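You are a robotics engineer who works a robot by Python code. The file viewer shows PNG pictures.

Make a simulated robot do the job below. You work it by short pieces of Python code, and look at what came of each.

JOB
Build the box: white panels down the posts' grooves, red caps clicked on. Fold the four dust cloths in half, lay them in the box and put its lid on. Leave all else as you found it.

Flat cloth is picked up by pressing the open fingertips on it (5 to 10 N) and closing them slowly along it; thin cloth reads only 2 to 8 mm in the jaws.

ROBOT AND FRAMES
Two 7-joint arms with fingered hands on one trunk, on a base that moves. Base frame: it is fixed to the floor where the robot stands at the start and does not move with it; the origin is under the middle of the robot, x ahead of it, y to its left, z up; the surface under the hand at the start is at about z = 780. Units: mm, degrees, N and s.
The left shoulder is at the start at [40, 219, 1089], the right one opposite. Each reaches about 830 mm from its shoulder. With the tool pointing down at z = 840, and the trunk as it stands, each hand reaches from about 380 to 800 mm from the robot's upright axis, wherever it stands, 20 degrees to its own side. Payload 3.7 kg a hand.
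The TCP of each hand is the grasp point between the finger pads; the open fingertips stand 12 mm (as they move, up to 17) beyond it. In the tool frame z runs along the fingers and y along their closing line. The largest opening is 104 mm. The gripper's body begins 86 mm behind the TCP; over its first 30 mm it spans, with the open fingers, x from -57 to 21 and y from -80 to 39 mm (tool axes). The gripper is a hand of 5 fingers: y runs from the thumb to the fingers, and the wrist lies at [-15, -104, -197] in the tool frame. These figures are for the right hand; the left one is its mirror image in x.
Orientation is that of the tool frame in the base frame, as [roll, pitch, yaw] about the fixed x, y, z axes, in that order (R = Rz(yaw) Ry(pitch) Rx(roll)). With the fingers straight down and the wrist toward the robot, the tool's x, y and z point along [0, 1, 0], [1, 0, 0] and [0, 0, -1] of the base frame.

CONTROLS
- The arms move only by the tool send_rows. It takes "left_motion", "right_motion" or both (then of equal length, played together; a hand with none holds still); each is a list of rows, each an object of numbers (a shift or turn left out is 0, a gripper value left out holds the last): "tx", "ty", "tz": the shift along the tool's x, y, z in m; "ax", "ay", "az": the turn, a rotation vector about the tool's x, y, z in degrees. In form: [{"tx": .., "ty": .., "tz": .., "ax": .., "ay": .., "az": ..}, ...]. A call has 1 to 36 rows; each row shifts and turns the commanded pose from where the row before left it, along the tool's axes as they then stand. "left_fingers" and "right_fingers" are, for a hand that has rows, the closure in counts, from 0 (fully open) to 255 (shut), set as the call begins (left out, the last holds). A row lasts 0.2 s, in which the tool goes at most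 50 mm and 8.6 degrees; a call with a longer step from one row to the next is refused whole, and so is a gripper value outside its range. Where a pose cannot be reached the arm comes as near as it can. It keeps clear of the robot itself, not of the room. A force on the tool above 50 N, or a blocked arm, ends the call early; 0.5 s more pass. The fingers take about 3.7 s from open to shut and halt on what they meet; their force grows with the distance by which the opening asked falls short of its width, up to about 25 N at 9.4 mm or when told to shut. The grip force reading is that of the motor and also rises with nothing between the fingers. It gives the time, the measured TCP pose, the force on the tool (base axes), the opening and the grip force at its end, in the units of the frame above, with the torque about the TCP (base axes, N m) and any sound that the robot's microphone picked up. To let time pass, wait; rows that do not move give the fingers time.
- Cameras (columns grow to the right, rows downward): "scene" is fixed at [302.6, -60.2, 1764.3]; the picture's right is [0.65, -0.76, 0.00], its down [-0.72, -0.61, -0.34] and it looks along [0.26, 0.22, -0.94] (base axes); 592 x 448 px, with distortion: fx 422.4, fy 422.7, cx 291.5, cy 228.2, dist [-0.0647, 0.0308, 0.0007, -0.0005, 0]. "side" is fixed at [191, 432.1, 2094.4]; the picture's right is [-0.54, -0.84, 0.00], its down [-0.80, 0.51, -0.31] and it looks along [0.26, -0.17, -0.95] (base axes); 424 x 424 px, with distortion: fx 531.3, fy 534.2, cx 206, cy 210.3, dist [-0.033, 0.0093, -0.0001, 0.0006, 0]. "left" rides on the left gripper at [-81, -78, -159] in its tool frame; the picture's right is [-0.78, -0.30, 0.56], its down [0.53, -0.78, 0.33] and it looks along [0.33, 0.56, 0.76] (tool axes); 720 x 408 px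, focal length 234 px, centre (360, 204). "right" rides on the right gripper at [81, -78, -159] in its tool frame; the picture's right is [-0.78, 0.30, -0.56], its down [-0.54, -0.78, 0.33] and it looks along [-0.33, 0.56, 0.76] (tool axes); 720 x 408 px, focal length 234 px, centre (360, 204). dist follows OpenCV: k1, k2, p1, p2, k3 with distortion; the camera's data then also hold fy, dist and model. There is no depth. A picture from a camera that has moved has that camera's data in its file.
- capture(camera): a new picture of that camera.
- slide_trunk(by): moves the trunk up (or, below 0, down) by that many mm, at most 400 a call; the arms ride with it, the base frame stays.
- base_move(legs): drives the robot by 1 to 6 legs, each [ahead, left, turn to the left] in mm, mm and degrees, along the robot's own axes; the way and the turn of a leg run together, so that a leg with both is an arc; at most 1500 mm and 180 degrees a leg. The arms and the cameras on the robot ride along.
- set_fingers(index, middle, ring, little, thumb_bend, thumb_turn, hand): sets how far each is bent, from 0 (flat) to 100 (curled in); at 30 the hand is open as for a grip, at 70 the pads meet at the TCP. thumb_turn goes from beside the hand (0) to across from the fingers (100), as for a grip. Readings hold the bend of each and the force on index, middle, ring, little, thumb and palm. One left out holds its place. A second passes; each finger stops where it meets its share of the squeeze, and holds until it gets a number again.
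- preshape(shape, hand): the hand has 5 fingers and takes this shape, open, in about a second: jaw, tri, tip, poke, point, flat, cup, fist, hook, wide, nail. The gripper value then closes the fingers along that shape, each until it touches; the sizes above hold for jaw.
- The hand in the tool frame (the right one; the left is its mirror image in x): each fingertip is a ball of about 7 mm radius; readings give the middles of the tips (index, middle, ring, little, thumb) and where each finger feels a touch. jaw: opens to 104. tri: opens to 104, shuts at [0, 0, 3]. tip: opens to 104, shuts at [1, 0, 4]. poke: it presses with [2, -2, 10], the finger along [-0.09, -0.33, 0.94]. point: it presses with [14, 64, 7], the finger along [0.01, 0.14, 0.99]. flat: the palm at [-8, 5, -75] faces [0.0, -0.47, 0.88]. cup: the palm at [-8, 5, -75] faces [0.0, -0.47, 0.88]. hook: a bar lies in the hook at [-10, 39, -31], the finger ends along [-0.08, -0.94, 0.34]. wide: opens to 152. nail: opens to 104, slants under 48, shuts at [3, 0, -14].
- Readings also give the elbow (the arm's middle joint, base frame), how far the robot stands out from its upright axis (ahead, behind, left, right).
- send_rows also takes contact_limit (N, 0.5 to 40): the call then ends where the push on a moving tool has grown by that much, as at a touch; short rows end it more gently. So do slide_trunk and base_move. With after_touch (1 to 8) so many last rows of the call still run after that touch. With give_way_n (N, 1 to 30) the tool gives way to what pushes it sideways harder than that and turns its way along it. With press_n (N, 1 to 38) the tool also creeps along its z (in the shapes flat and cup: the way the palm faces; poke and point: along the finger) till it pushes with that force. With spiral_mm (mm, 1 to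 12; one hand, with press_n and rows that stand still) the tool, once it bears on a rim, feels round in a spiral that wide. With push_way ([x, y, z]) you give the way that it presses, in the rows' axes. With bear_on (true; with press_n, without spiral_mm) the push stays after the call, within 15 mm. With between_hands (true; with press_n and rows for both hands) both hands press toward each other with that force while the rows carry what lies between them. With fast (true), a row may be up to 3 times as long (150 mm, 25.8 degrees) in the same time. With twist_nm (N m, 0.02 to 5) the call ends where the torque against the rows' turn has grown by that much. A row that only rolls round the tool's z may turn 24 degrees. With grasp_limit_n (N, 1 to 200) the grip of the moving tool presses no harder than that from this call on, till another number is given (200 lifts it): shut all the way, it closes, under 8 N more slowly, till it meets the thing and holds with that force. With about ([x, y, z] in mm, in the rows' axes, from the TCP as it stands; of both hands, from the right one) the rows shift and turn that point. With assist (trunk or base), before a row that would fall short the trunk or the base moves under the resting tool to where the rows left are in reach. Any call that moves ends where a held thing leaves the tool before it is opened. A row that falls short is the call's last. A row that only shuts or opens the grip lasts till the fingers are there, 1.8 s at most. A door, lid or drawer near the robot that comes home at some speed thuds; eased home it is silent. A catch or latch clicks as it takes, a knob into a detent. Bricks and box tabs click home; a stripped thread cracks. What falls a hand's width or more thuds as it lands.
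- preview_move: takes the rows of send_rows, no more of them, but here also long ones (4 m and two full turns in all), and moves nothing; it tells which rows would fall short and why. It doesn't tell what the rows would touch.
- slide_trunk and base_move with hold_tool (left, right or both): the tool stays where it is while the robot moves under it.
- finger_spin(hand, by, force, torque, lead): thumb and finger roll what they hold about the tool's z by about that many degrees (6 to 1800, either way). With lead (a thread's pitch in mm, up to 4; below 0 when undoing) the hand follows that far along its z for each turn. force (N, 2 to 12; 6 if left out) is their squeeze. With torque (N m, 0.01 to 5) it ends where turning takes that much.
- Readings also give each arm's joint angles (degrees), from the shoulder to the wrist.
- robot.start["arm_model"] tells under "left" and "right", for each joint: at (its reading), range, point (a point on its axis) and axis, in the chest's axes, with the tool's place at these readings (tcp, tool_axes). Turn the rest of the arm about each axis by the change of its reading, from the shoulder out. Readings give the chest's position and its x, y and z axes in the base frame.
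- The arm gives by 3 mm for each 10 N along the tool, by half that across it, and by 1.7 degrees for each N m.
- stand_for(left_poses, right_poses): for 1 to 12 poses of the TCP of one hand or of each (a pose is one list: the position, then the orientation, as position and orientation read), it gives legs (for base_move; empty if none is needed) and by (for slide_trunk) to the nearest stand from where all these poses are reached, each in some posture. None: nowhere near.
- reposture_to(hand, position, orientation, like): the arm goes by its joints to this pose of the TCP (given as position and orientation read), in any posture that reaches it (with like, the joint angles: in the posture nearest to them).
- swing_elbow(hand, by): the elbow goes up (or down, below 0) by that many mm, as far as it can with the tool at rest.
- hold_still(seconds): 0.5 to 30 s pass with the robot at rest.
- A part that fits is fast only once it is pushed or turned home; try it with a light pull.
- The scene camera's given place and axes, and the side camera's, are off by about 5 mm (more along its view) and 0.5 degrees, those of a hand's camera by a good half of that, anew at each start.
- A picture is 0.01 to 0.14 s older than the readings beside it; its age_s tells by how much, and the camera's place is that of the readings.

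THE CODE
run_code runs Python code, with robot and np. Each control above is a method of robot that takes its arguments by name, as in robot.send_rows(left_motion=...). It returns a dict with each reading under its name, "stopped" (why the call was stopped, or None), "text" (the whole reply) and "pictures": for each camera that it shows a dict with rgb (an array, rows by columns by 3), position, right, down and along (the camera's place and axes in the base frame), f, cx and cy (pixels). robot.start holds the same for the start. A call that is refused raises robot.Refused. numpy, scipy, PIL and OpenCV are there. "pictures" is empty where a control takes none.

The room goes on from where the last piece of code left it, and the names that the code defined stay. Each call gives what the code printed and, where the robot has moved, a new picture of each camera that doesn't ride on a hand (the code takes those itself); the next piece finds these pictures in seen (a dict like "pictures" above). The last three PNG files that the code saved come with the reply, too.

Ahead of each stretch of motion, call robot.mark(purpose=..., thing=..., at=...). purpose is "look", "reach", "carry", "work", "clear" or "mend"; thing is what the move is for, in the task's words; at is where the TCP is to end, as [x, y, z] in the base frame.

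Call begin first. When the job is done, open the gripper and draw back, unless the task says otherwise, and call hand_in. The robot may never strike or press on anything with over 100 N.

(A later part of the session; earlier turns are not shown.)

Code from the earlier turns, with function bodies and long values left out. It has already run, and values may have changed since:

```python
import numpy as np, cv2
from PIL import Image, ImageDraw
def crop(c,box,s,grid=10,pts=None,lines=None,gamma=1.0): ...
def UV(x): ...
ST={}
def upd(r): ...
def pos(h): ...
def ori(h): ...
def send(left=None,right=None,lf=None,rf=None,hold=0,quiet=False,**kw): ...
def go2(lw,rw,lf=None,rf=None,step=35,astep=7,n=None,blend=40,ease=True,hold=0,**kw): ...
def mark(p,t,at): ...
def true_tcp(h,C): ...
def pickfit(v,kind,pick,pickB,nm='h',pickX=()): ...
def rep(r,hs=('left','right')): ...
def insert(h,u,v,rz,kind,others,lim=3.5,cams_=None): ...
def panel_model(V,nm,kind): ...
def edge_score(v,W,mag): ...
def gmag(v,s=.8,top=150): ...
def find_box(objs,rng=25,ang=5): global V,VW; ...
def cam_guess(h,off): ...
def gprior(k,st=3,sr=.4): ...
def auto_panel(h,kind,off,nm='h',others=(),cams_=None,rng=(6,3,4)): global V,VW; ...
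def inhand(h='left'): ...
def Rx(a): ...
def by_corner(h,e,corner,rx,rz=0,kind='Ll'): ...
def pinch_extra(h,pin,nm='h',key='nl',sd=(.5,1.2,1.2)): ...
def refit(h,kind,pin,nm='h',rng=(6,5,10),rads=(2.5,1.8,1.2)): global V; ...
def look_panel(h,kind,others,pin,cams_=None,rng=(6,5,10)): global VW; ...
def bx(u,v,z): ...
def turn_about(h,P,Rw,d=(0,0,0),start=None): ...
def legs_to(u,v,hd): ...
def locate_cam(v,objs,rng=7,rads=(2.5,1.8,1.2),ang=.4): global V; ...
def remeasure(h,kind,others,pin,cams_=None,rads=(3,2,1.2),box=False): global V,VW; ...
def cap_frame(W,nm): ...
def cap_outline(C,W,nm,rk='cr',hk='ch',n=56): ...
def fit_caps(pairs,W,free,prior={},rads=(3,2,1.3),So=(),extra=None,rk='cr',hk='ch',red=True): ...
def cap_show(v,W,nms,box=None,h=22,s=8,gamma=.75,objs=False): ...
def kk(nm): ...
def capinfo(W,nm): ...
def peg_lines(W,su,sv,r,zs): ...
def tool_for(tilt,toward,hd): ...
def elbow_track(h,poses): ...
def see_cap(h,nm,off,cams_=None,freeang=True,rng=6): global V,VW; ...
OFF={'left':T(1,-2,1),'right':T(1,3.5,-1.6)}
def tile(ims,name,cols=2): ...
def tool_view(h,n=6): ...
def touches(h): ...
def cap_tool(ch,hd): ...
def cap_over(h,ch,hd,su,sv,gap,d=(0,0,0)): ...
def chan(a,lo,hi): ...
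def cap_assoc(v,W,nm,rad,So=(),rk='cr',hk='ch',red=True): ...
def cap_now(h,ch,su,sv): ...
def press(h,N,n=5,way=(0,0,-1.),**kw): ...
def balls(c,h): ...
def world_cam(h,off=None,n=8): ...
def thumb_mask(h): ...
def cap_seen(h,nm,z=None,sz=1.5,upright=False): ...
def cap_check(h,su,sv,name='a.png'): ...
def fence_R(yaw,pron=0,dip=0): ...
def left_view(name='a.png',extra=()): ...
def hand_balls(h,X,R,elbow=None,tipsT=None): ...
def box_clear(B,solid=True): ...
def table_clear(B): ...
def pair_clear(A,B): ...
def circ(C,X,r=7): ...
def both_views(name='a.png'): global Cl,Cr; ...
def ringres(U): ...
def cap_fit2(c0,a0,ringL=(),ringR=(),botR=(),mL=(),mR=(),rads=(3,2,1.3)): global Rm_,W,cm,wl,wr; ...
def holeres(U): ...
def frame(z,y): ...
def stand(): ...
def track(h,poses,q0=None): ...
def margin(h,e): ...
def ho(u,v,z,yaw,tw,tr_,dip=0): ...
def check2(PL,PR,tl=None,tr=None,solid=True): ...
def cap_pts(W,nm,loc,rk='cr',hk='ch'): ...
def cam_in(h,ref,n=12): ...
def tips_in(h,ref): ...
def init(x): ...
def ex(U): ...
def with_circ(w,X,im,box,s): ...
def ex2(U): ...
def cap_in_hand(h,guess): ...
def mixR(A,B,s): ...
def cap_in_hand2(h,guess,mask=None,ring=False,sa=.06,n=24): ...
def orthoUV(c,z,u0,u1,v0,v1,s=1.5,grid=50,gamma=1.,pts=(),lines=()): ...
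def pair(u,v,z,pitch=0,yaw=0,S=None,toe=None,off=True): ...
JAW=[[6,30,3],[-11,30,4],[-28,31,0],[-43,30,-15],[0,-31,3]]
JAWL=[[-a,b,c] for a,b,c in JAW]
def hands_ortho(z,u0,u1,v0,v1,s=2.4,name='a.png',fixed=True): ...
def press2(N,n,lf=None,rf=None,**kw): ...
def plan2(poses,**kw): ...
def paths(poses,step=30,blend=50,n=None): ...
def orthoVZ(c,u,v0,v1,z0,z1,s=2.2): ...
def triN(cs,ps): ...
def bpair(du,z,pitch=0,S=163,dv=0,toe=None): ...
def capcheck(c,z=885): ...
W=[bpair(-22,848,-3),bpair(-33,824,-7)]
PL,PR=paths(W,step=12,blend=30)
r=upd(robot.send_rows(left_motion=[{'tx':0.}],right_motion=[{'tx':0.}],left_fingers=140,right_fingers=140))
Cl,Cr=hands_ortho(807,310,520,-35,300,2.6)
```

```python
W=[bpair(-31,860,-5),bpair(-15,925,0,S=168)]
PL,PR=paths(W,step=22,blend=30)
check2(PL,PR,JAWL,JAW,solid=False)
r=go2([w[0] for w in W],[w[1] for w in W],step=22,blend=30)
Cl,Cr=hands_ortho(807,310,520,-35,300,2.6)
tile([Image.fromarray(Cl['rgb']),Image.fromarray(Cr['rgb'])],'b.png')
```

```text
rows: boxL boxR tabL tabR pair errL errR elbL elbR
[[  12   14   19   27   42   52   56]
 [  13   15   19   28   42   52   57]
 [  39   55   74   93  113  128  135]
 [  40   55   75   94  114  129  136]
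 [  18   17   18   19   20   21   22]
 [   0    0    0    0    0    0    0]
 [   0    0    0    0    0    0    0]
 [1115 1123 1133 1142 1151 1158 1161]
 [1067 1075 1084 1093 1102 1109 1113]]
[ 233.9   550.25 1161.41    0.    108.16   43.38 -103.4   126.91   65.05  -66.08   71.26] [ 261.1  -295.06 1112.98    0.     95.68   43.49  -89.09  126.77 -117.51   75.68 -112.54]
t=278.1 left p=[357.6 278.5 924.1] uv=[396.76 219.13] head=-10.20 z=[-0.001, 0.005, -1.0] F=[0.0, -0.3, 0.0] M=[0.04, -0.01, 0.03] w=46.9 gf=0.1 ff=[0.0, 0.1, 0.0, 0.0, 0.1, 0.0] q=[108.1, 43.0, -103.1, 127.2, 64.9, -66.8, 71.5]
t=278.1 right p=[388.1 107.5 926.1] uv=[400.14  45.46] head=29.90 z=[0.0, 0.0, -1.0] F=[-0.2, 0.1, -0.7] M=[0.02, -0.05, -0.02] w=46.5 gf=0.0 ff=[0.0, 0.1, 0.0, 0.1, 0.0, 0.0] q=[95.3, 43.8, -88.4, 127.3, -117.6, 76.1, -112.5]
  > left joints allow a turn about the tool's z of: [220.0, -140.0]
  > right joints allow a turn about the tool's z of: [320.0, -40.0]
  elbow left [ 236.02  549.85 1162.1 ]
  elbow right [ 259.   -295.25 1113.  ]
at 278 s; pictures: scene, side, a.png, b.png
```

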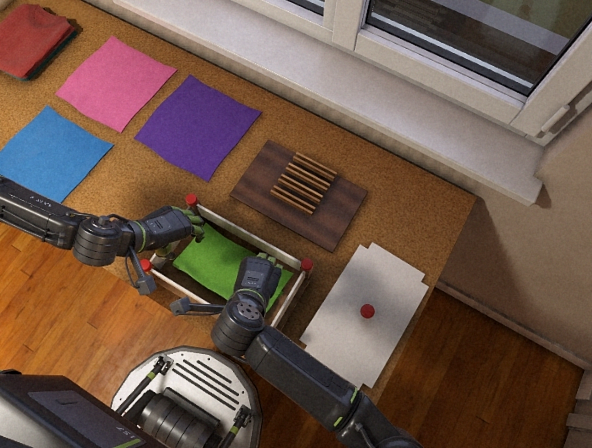

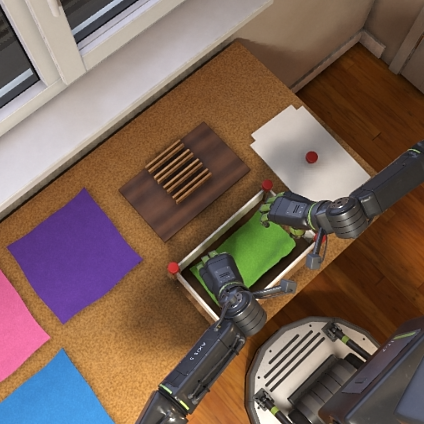

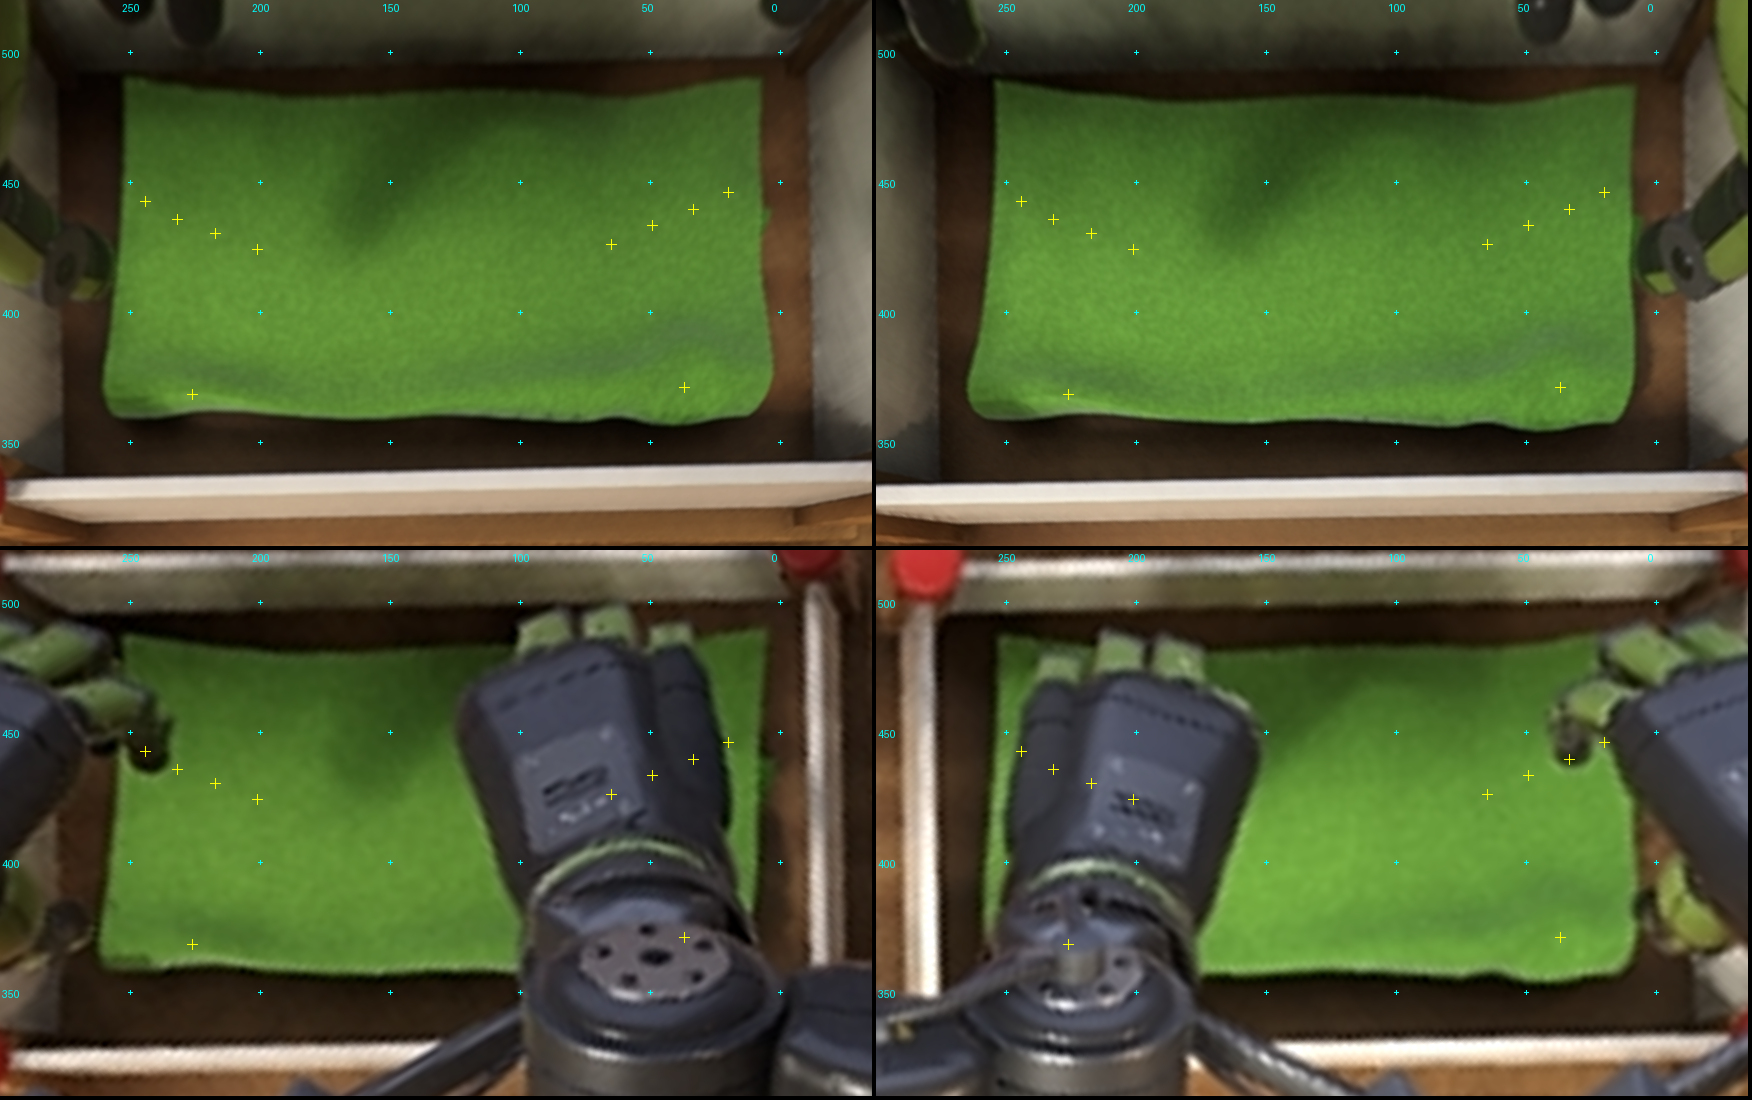

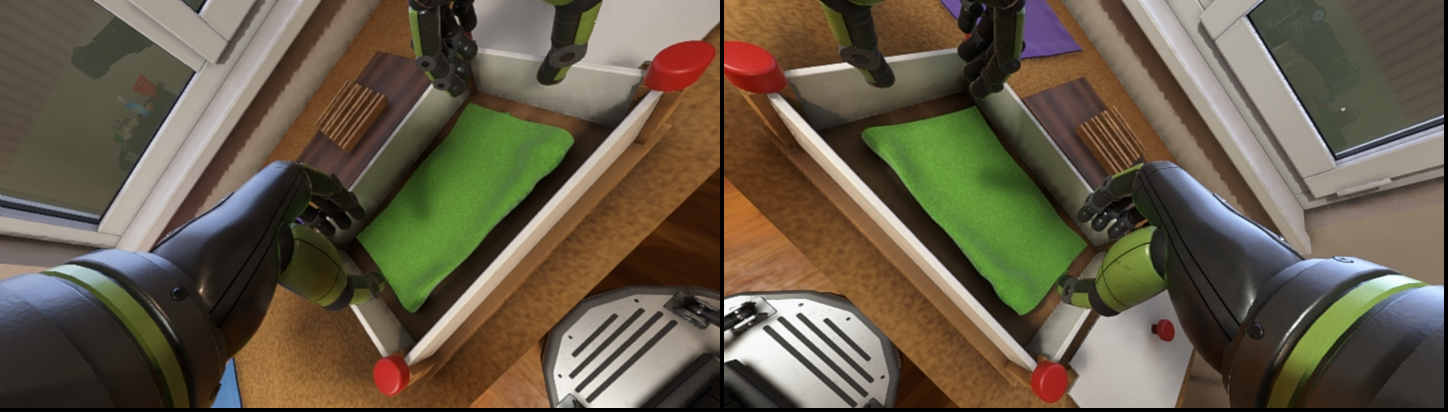

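```python
import scipy.ndimage as ndi
Cl=world_cam('left',n=24);Cr=world_cam('right',n=24)
def enh(c,z,u0,u1,v0,v1,s=3,ch=1,sig=3,big=40,k=8):
    im=np.array(orthoUV(c,z,u0,u1,v0,v1,s,grid=0)).astype(float); g=im[...,ch]
    d=np.log(ndi.gaussian_filter(g,sig)+1)-np.log(ndi.gaussian_filter(g,big)+1)
    return Image.fromarray(np.clip(128+d*128*k,0,255).astype(np.uint8)).convert('RGB')
a=[enh(c,807,340,510,-10,275,3,sig=4,big=25,k=10) for c in(Cl,Cr)]
b=[orthoUV(Cl,807,345,500,-15,50,5.5,grid=10,gamma=.7),orthoUV(Cr,807,345,500,-15,50,5.5,grid=10,gamma=.7),orthoUV(Cl,807,345,500,215,280,5.5,grid=10,gamma=.7),orthoUV(Cr,807,345,500,215,280,5.5,grid=10,gamma=.7)]
tile(a,'a.png');tile(b,'b.png',4)
```

```text
at 278 s; pictures: a.png, b.png
```

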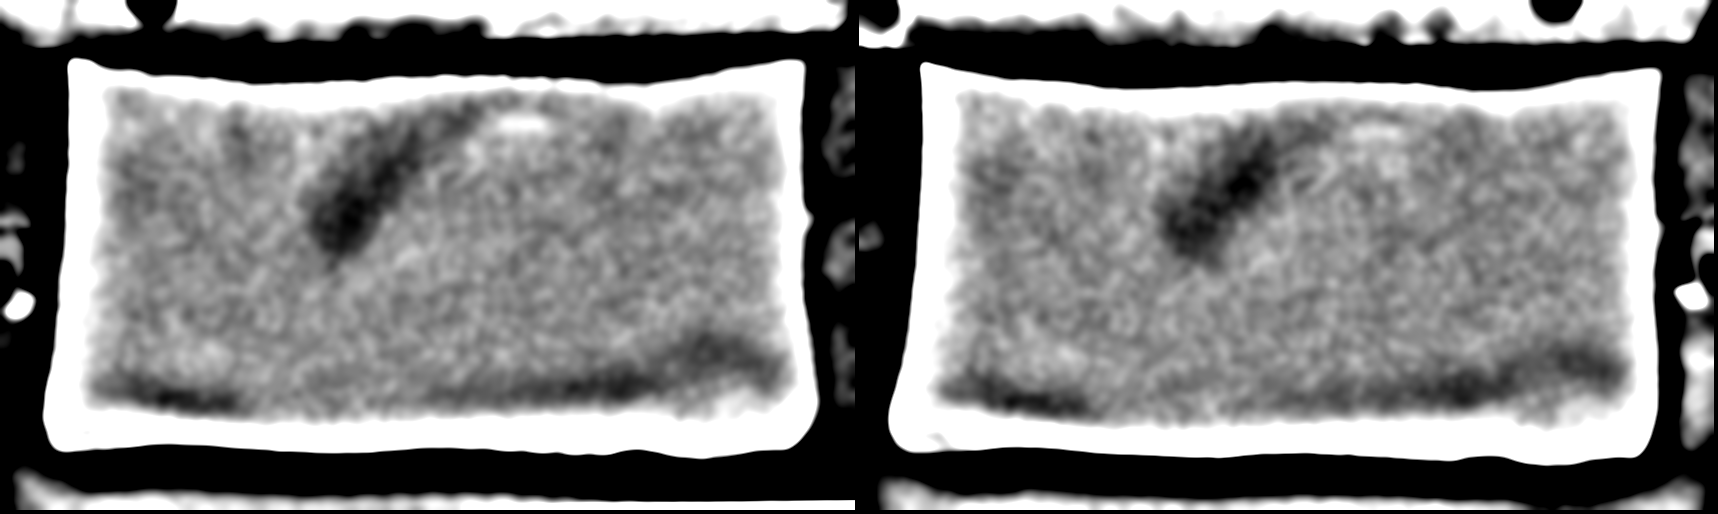

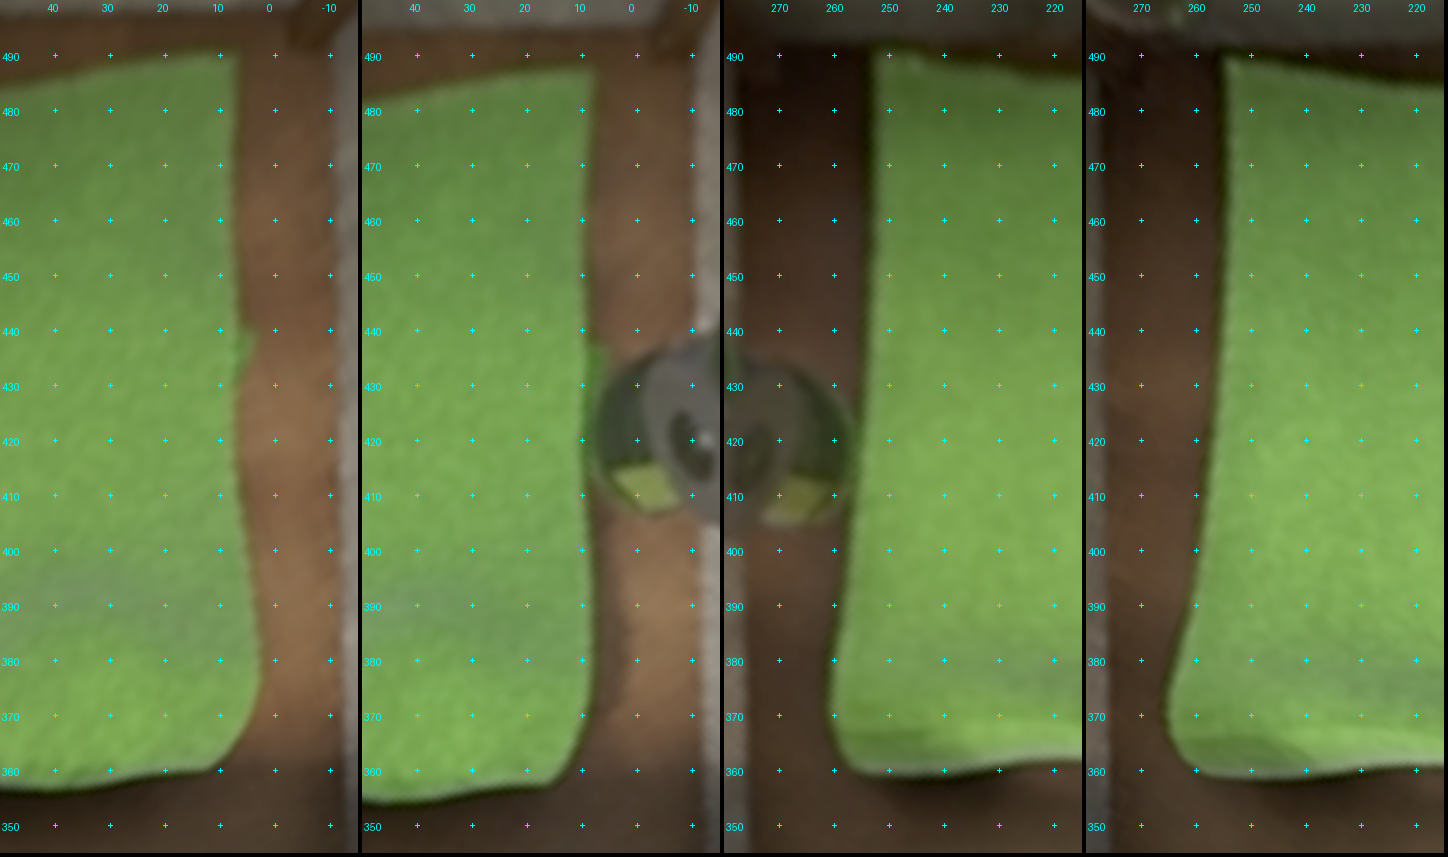

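```python
def bp2(dul,dur,z,pitch,S=160,toe=None): return [bpair(dul,z,pitch,S=S,toe=toe)[0],bpair(dur,z,pitch,S=S,toe=toe)[1]]
for pt in(3,5):
    A=bp2(4,12,822,pt);B=bp2(-21,-22,817,pt)
    for P in(A,B):
        print([UV(P[i][0]+OFF[h]+P[i][1]@np.array(ST[h+'_fingertips'][k])) for i,h in enumerate(('left','right')) for k in(4,0)])
    PL,PR=paths([bp2(2,8,870,pt/2),A,B],step=14,blend=5)
    check2(PL,PR,JAWL,JAW,solid=False)
```

```text
[array([388.22, 222.84, 818.4 ]), array([444.09, 198.18, 818.7 ]), array([398.43,  41.44, 817.94]), array([453.61,  69.63, 818.75])]
[array([363.22, 222.39, 813.4 ]), array([419.1 , 197.72, 813.7 ]), array([364.43,  40.81, 812.94]), array([419.62,  69.  , 813.75])]
rows: boxL boxR tabL tabR pair errL errR elbL elbR
[[  54   53   49   41   34   29   22   17   15   22   17   12]
 [  55   54   47   38   30   23   14    9   11   22   17   11]
 [ 130  120  109   97   85   72   60   47   34   29   27   26]
 [ 132  122  109   96   84   70   56   43   31   29   27   27]
 [  20   19   18   16   15   14   14   14   14   14   14   14]
 [   0    0    0    0    0    0    0    0    0    0    0    0]
 [   0    0    0    0    0    0    0    0    0    0    0    0]
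 [1159 1154 1147 1140 1133 1126 1118 1110 1102 1098 1096 1095]
 [1109 1104 1097 1090 1083 1076 1068 1060 1053 1051 1049 1048]]
[ 252.09  542.04 1094.56    0.     92.44   41.21 -110.88  128.04   37.76  -64.2    83.11] [ 261.77 -291.39 1047.84    0.     80.85   42.65  -97.73  128.19 -142.84   71.1  -104.43]
[array([388.36, 222.85, 817.4 ]), array([444.19, 198.18, 819.64]), array([398.59,  41.44, 816.9 ]), array([453.71,  69.63, 819.66])]
[array([363.36, 222.39, 812.4 ]), array([419.2 , 197.72, 814.64]), array([364.59,  40.82, 811.9 ]), array([419.72,  69.01, 814.66])]
rows: boxL boxR tabL tabR pair errL errR elbL elbR
[[  54   52   49   42   35   29   23   19   17   22   15   10]
 [  55   54   48   38   31   24   16   11   13   22   14    9]
 [ 130  120  108   96   84   72   59   46   33   28   26   25]
 [ 132  121  109   96   83   70   56   42   30   28   26   26]
 [  20   19   18   16   15   14   14   14   14   14   14   14]
 [   0    0    0    0    0    0    0    0    0    0    0    0]
 [   0    0    0    0    0    0    0    0    0    0    0    0]
 [1159 1153 1147 1139 1132 1125 1116 1108 1100 1095 1093 1091]
 [1109 1104 1097 1089 1082 1074 1066 1058 1051 1048 1046 1045]]
[ 251.79  542.45 1091.49    0.     91.77   41.3  -111.21  129.14   34.31  -65.34   84.64] [ 260.89 -291.9  1045.15    0.     80.24   42.76  -98.2   129.29 -146.14   71.8  -103.19]
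at 278 s; pictures: none, as the robot has not moved
```

```python
A=bp2(4,10,819,5)
mark('mend','green dust cloth: even out its halves',A[1][0])
W=[bp2(-3,0,870,3),A]
r=go2([w[0] for w in W],[w[1] for w in W],step=18,blend=20,hold=2)
F0=[np.array(ST[h+'_force']) for h in('left','right')]
r=press2(2.5,4)
Cl,Cr=hands_ortho(807,330,510,-25,290,2.8,fixed=False)
tile([crop(Cl,(250,20,600,350),2.4,grid=0,gamma=.7),crop(Cr,(120,20,470,350),2.4,grid=0,gamma=.7)],'b.png')
```

```text
t=280.2 left p=[377.8 277.8 818.7] uv=[416.61 215.28] head=-9.92 z=[0.082, 0.012, -0.997] F=[0.0, -0.2, 0.4] M=[0.03, 0.03, 0.03] w=46.9 gf=0.0 ff=[0.0, 0.0, 0.0, 0.0, 0.0, 0.0] q=[92.5, 40.4, -110.4, 124.3, 37.3, -62.3, 81.6]
t=280.2 right p=[412.4 117.  819.8] uv=[425.63  51.05] head=30.32 z=[0.084, 0.019, -0.996] F=[-0.4, 0.3, 0.1] M=[-0.01, -0.03, -0.03] w=46.5 gf=0.1 ff=[0.0, 0.0, 0.1, 0.0, 0.0, 0.0] q=[81.2, 42.0, -97.0, 123.2, -143.0, 67.5, -107.5]
  > left_mean force: [-0.07, -0.23, 0.21]
  > right_mean force: [-0.26, 0.28, 0.07]
  > left joints allow a turn about the tool's z of: [40.0, -110.0]
  > right joints allow a turn about the tool's z of: [310.0, -40.0]
  elbow left [ 255.55  539.57 1095.  ]
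  elbow right [ 263.12 -287.8  1050.  ]
t=281.2 left p=[377.7 278.2 816.6] uv=[416.57 215.69] head=-9.92 z=[0.08, 0.013, -0.997] F=[-0.1, -0.3, 1.8] M=[0.03, 0.07, 0.03] w=46.9 gf=0.0 ff=[0.1, 0.0, 0.0, 0.1, 0.0, 0.0] q=[92.2, 40.4, -110.4, 124.1, 37.1, -62.2, 81.5]
t=281.2 right p=[412.7 116.8 817.4] uv=[425.89  50.8 ] head=30.32 z=[0.082, 0.018, -0.996] F=[-0.6, -0.1, 2.4] M=[-0.03, 0.07, -0.02] w=46.5 gf=0.2 ff=[0.1, 0.0, 0.0, 0.0, 0.0, 0.0] q=[80.9, 42.0, -97.1, 122.8, -143.2, 67.2, -107.6]
  > left_mean force: [-0.21, -0.33, 0.97]
  > right_mean force: [-0.46, 0.06, 1.18]
  > left joints allow a turn about the tool's z of: [40.0, -110.0]
  > right joints allow a turn about the tool's z of: [310.0, -40.0]
  elbow left [ 255.49  539.78 1092.8 ]
  elbow right [ 263.02 -287.79 1048.9 ]
at 281 s; pictures: scene, side, a.png, b.png
```

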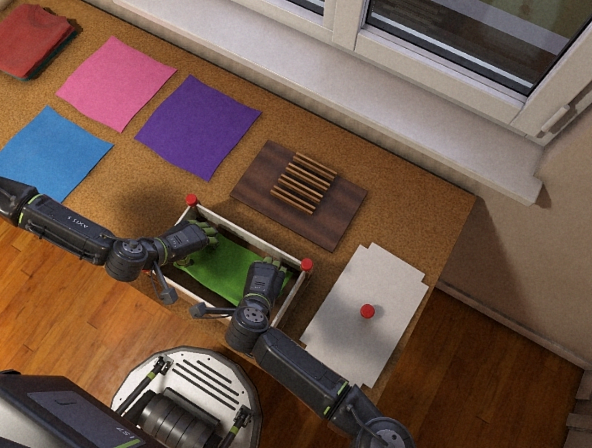

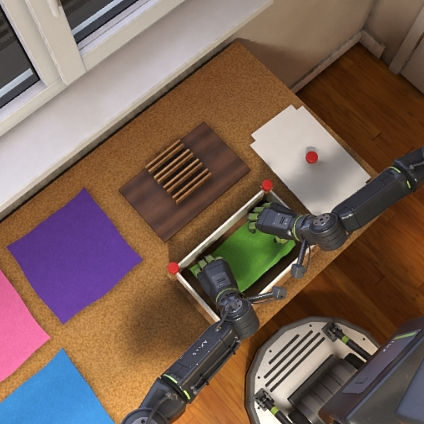

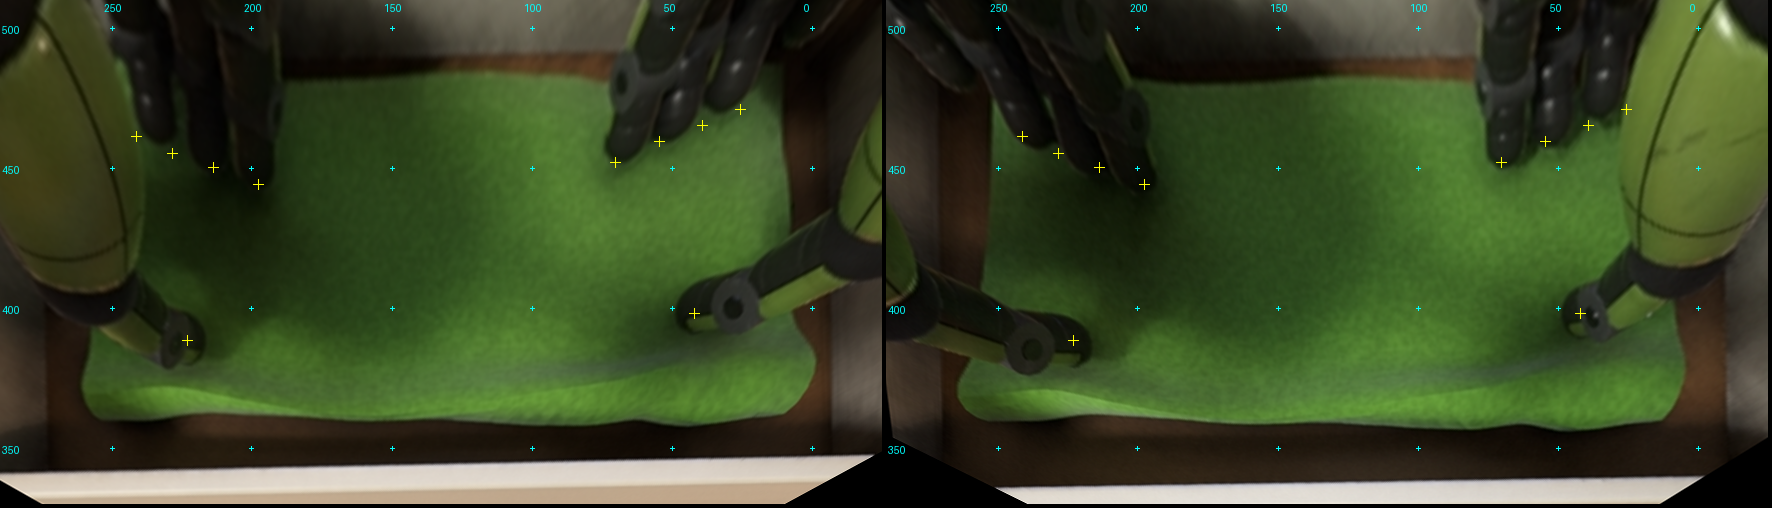

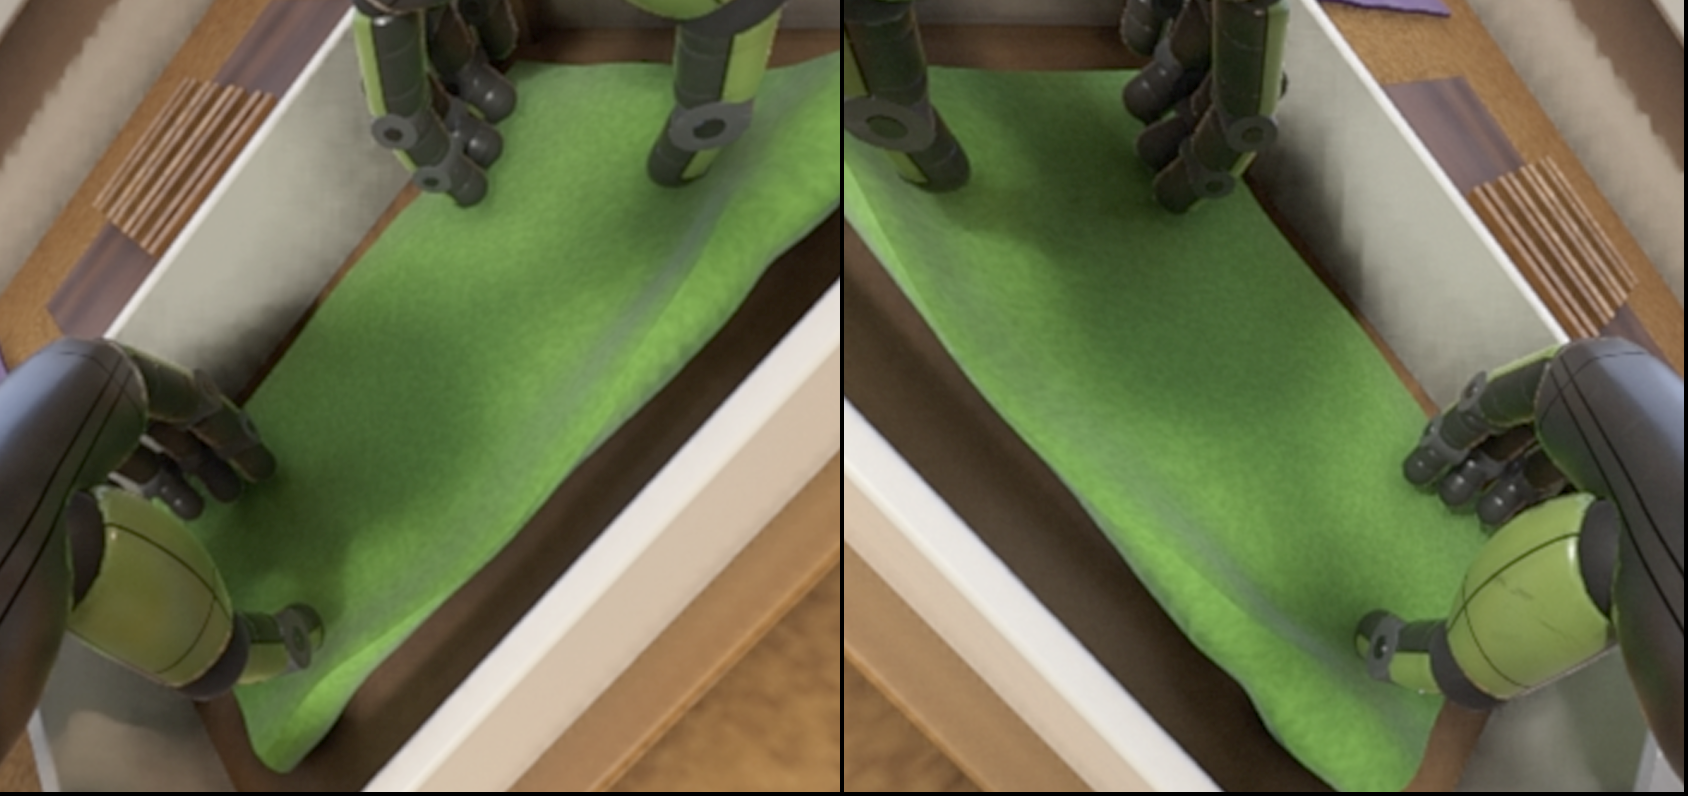

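```python
def rowsd(h,d,n):
    t=ori(h).T@np.array(d,float)/n/1000; return [{'tx':float(t[0]),'ty':float(t[1]),'tz':float(t[2])}]*n
r=upd(robot.send_rows(left_motion=rowsd('left',bx(-13,0,0),4),right_motion=rowsd('right',bx(-17,0,0),4),press_n=1.5));rep(r)
Cl,Cr=hands_ortho(807,330,510,-25,290,2.8)
tile([crop(Cl,(250,20,600,350),2.4,grid=0,gamma=.7),crop(Cr,(120,20,470,350),2.4,grid=0,gamma=.7)],'b.png')
```

```text
t=282.5 left p=[365.  275.7 816.7] uv=[403.64 215.21] head=-9.92 z=[0.08, 0.013, -0.997] F=[0.7, 0.3, 2.6] M=[0.01, 0.07, -0.01] w=46.5 gf=0.1 ff=[0.0, 0.1, 0.1, 0.1, 0.0, 0.0] q=[91.7, 40.9, -110.3, 126.8, 35.9, -64.2, 83.0]
t=282.5 right p=[396.3 114.2 817. ] uv=[409.29  50.8 ] head=30.32 z=[0.082, 0.018, -0.996] F=[1.2, 0.6, 3.1] M=[-0.06, 0.05, -0.02] w=45.9 gf=0.1 ff=[0.0, 0.0, 0.1, 0.0, 0.1, 0.0] q=[80.3, 42.6, -97.4, 126.3, -144.8, 69.4, -105.6]
  > left joints allow a turn about the tool's z of: [40.0, -100.0]
  > right joints allow a turn about the tool's z of: [310.0, -40.0]
  elbow left [ 253.71  541.98 1090.9 ]
  elbow right [ 260.79 -290.37 1046.  ]
at 283 s; pictures: scene, side, a.png, b.png
```

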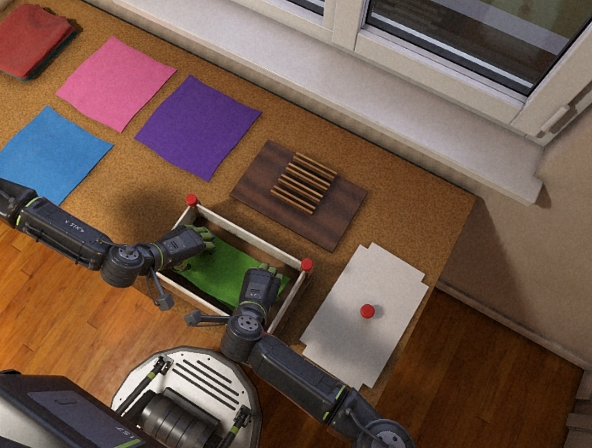

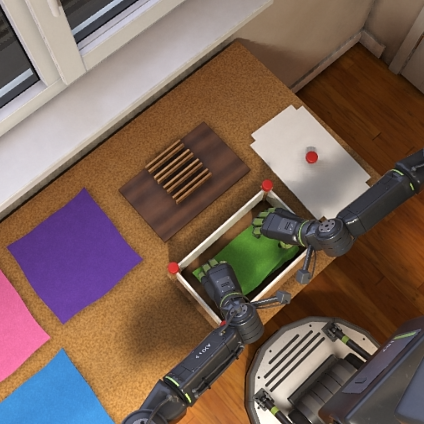

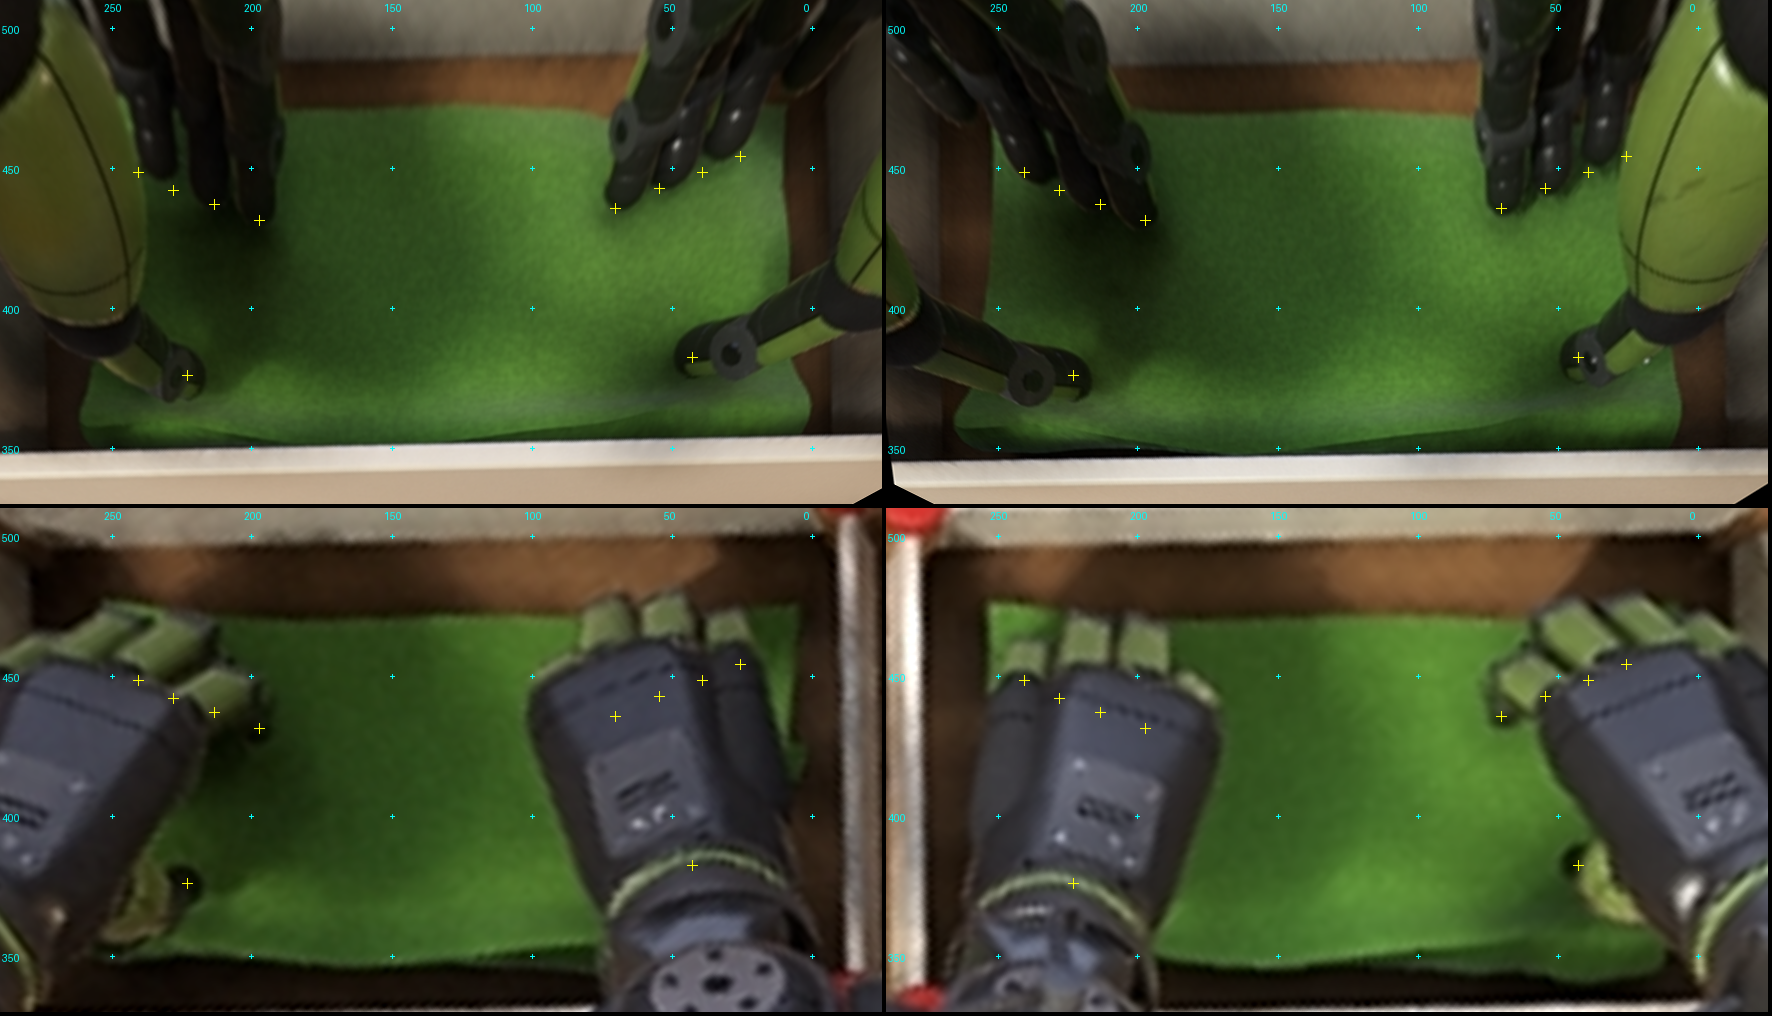

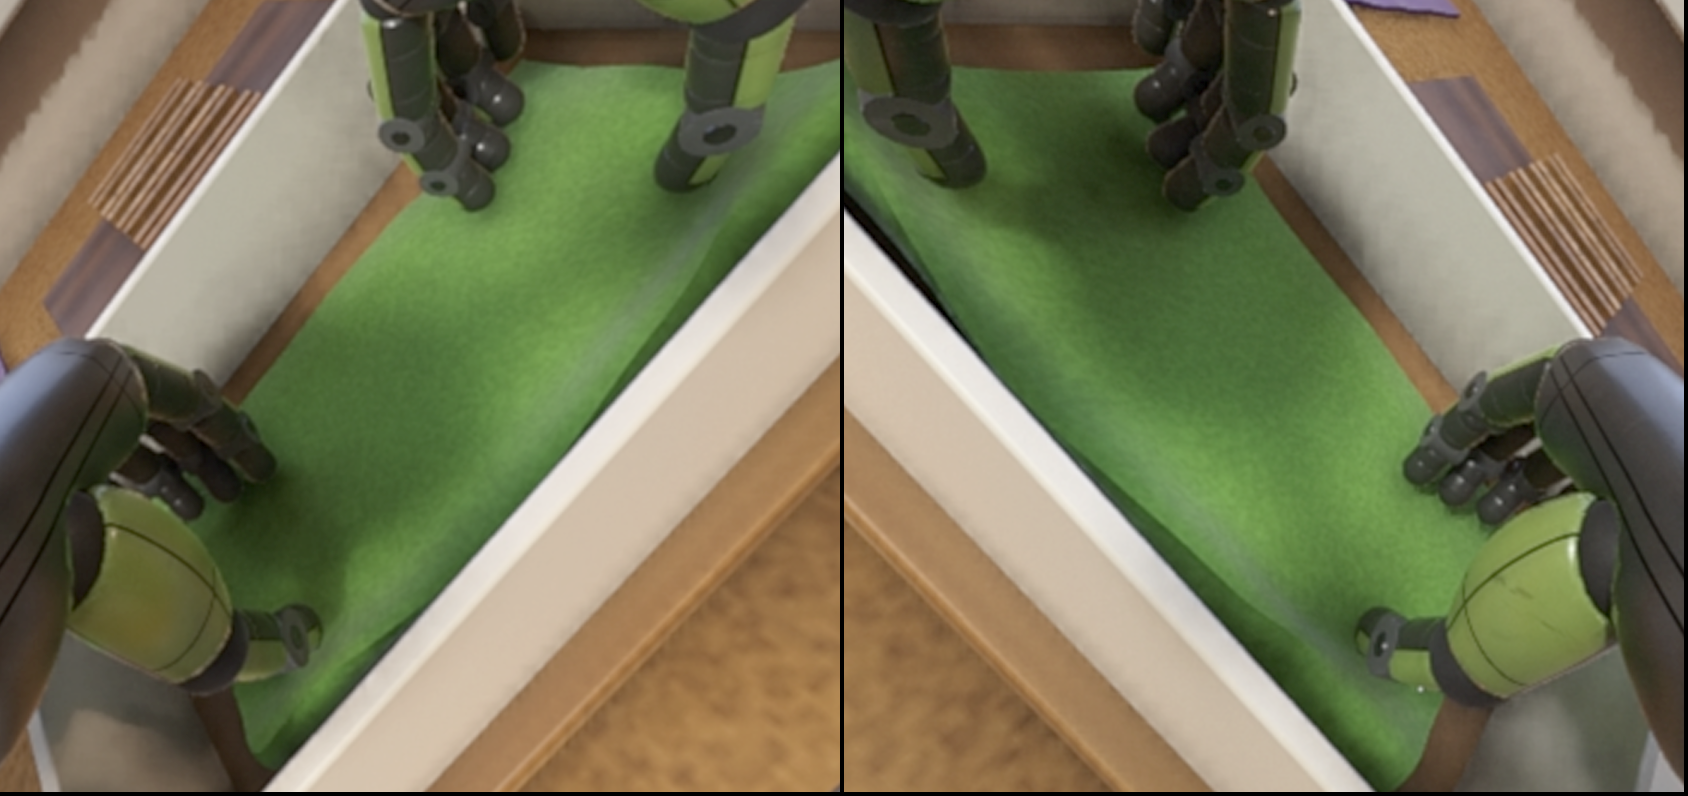

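```python
r=upd(robot.send_rows(left_motion=rowsd('left',bx(21,0,0),5),right_motion=rowsd('right',bx(24,0,0),5),press_n=1.5));rep(r)
Cl,Cr=hands_ortho(807,330,510,-25,290,2.8)
tile([crop(Cl,(250,20,650,370),2.2,grid=0,gamma=.7),crop(Cr,(70,20,470,370),2.2,grid=0,gamma=.7)],'b.png')
```

```text
t=284.0 left p=[386.3 279.2 817.6] uv=[425.22 215.33] head=-9.92 z=[0.08, 0.013, -0.997] F=[0.2, -0.3, 0.7] M=[0.01, -0.02, 0.03] w=44.6 gf=0.1 ff=[0.1, 0.0, 0.0, 0.1, 0.1, 0.0] q=[91.9, 40.2, -109.6, 122.5, 37.9, -61.6, 80.1]
t=284.0 right p=[418.8 118.2 818.7] uv=[432.13  51.23] head=30.42 z=[0.082, 0.018, -0.996] F=[-0.3, 0.2, 0.4] M=[-0.02, 0.01, -0.03] w=39.3 gf=0.1 ff=[0.0, 0.0, 0.0, 0.0, 0.1, 0.1] q=[81.1, 41.7, -96.8, 121.7, -142.6, 66.6, -108.5]
  > left joints allow a turn about the tool's z of: [40.0, -110.0]
  > right joints allow a turn about the tool's z of: [310.0, -40.0]
  elbow left [ 256.38  538.42 1092.  ]
  elbow right [ 263.19 -286.7  1048.8 ]
at 285 s; pictures: scene, side, a.png, b.png
```

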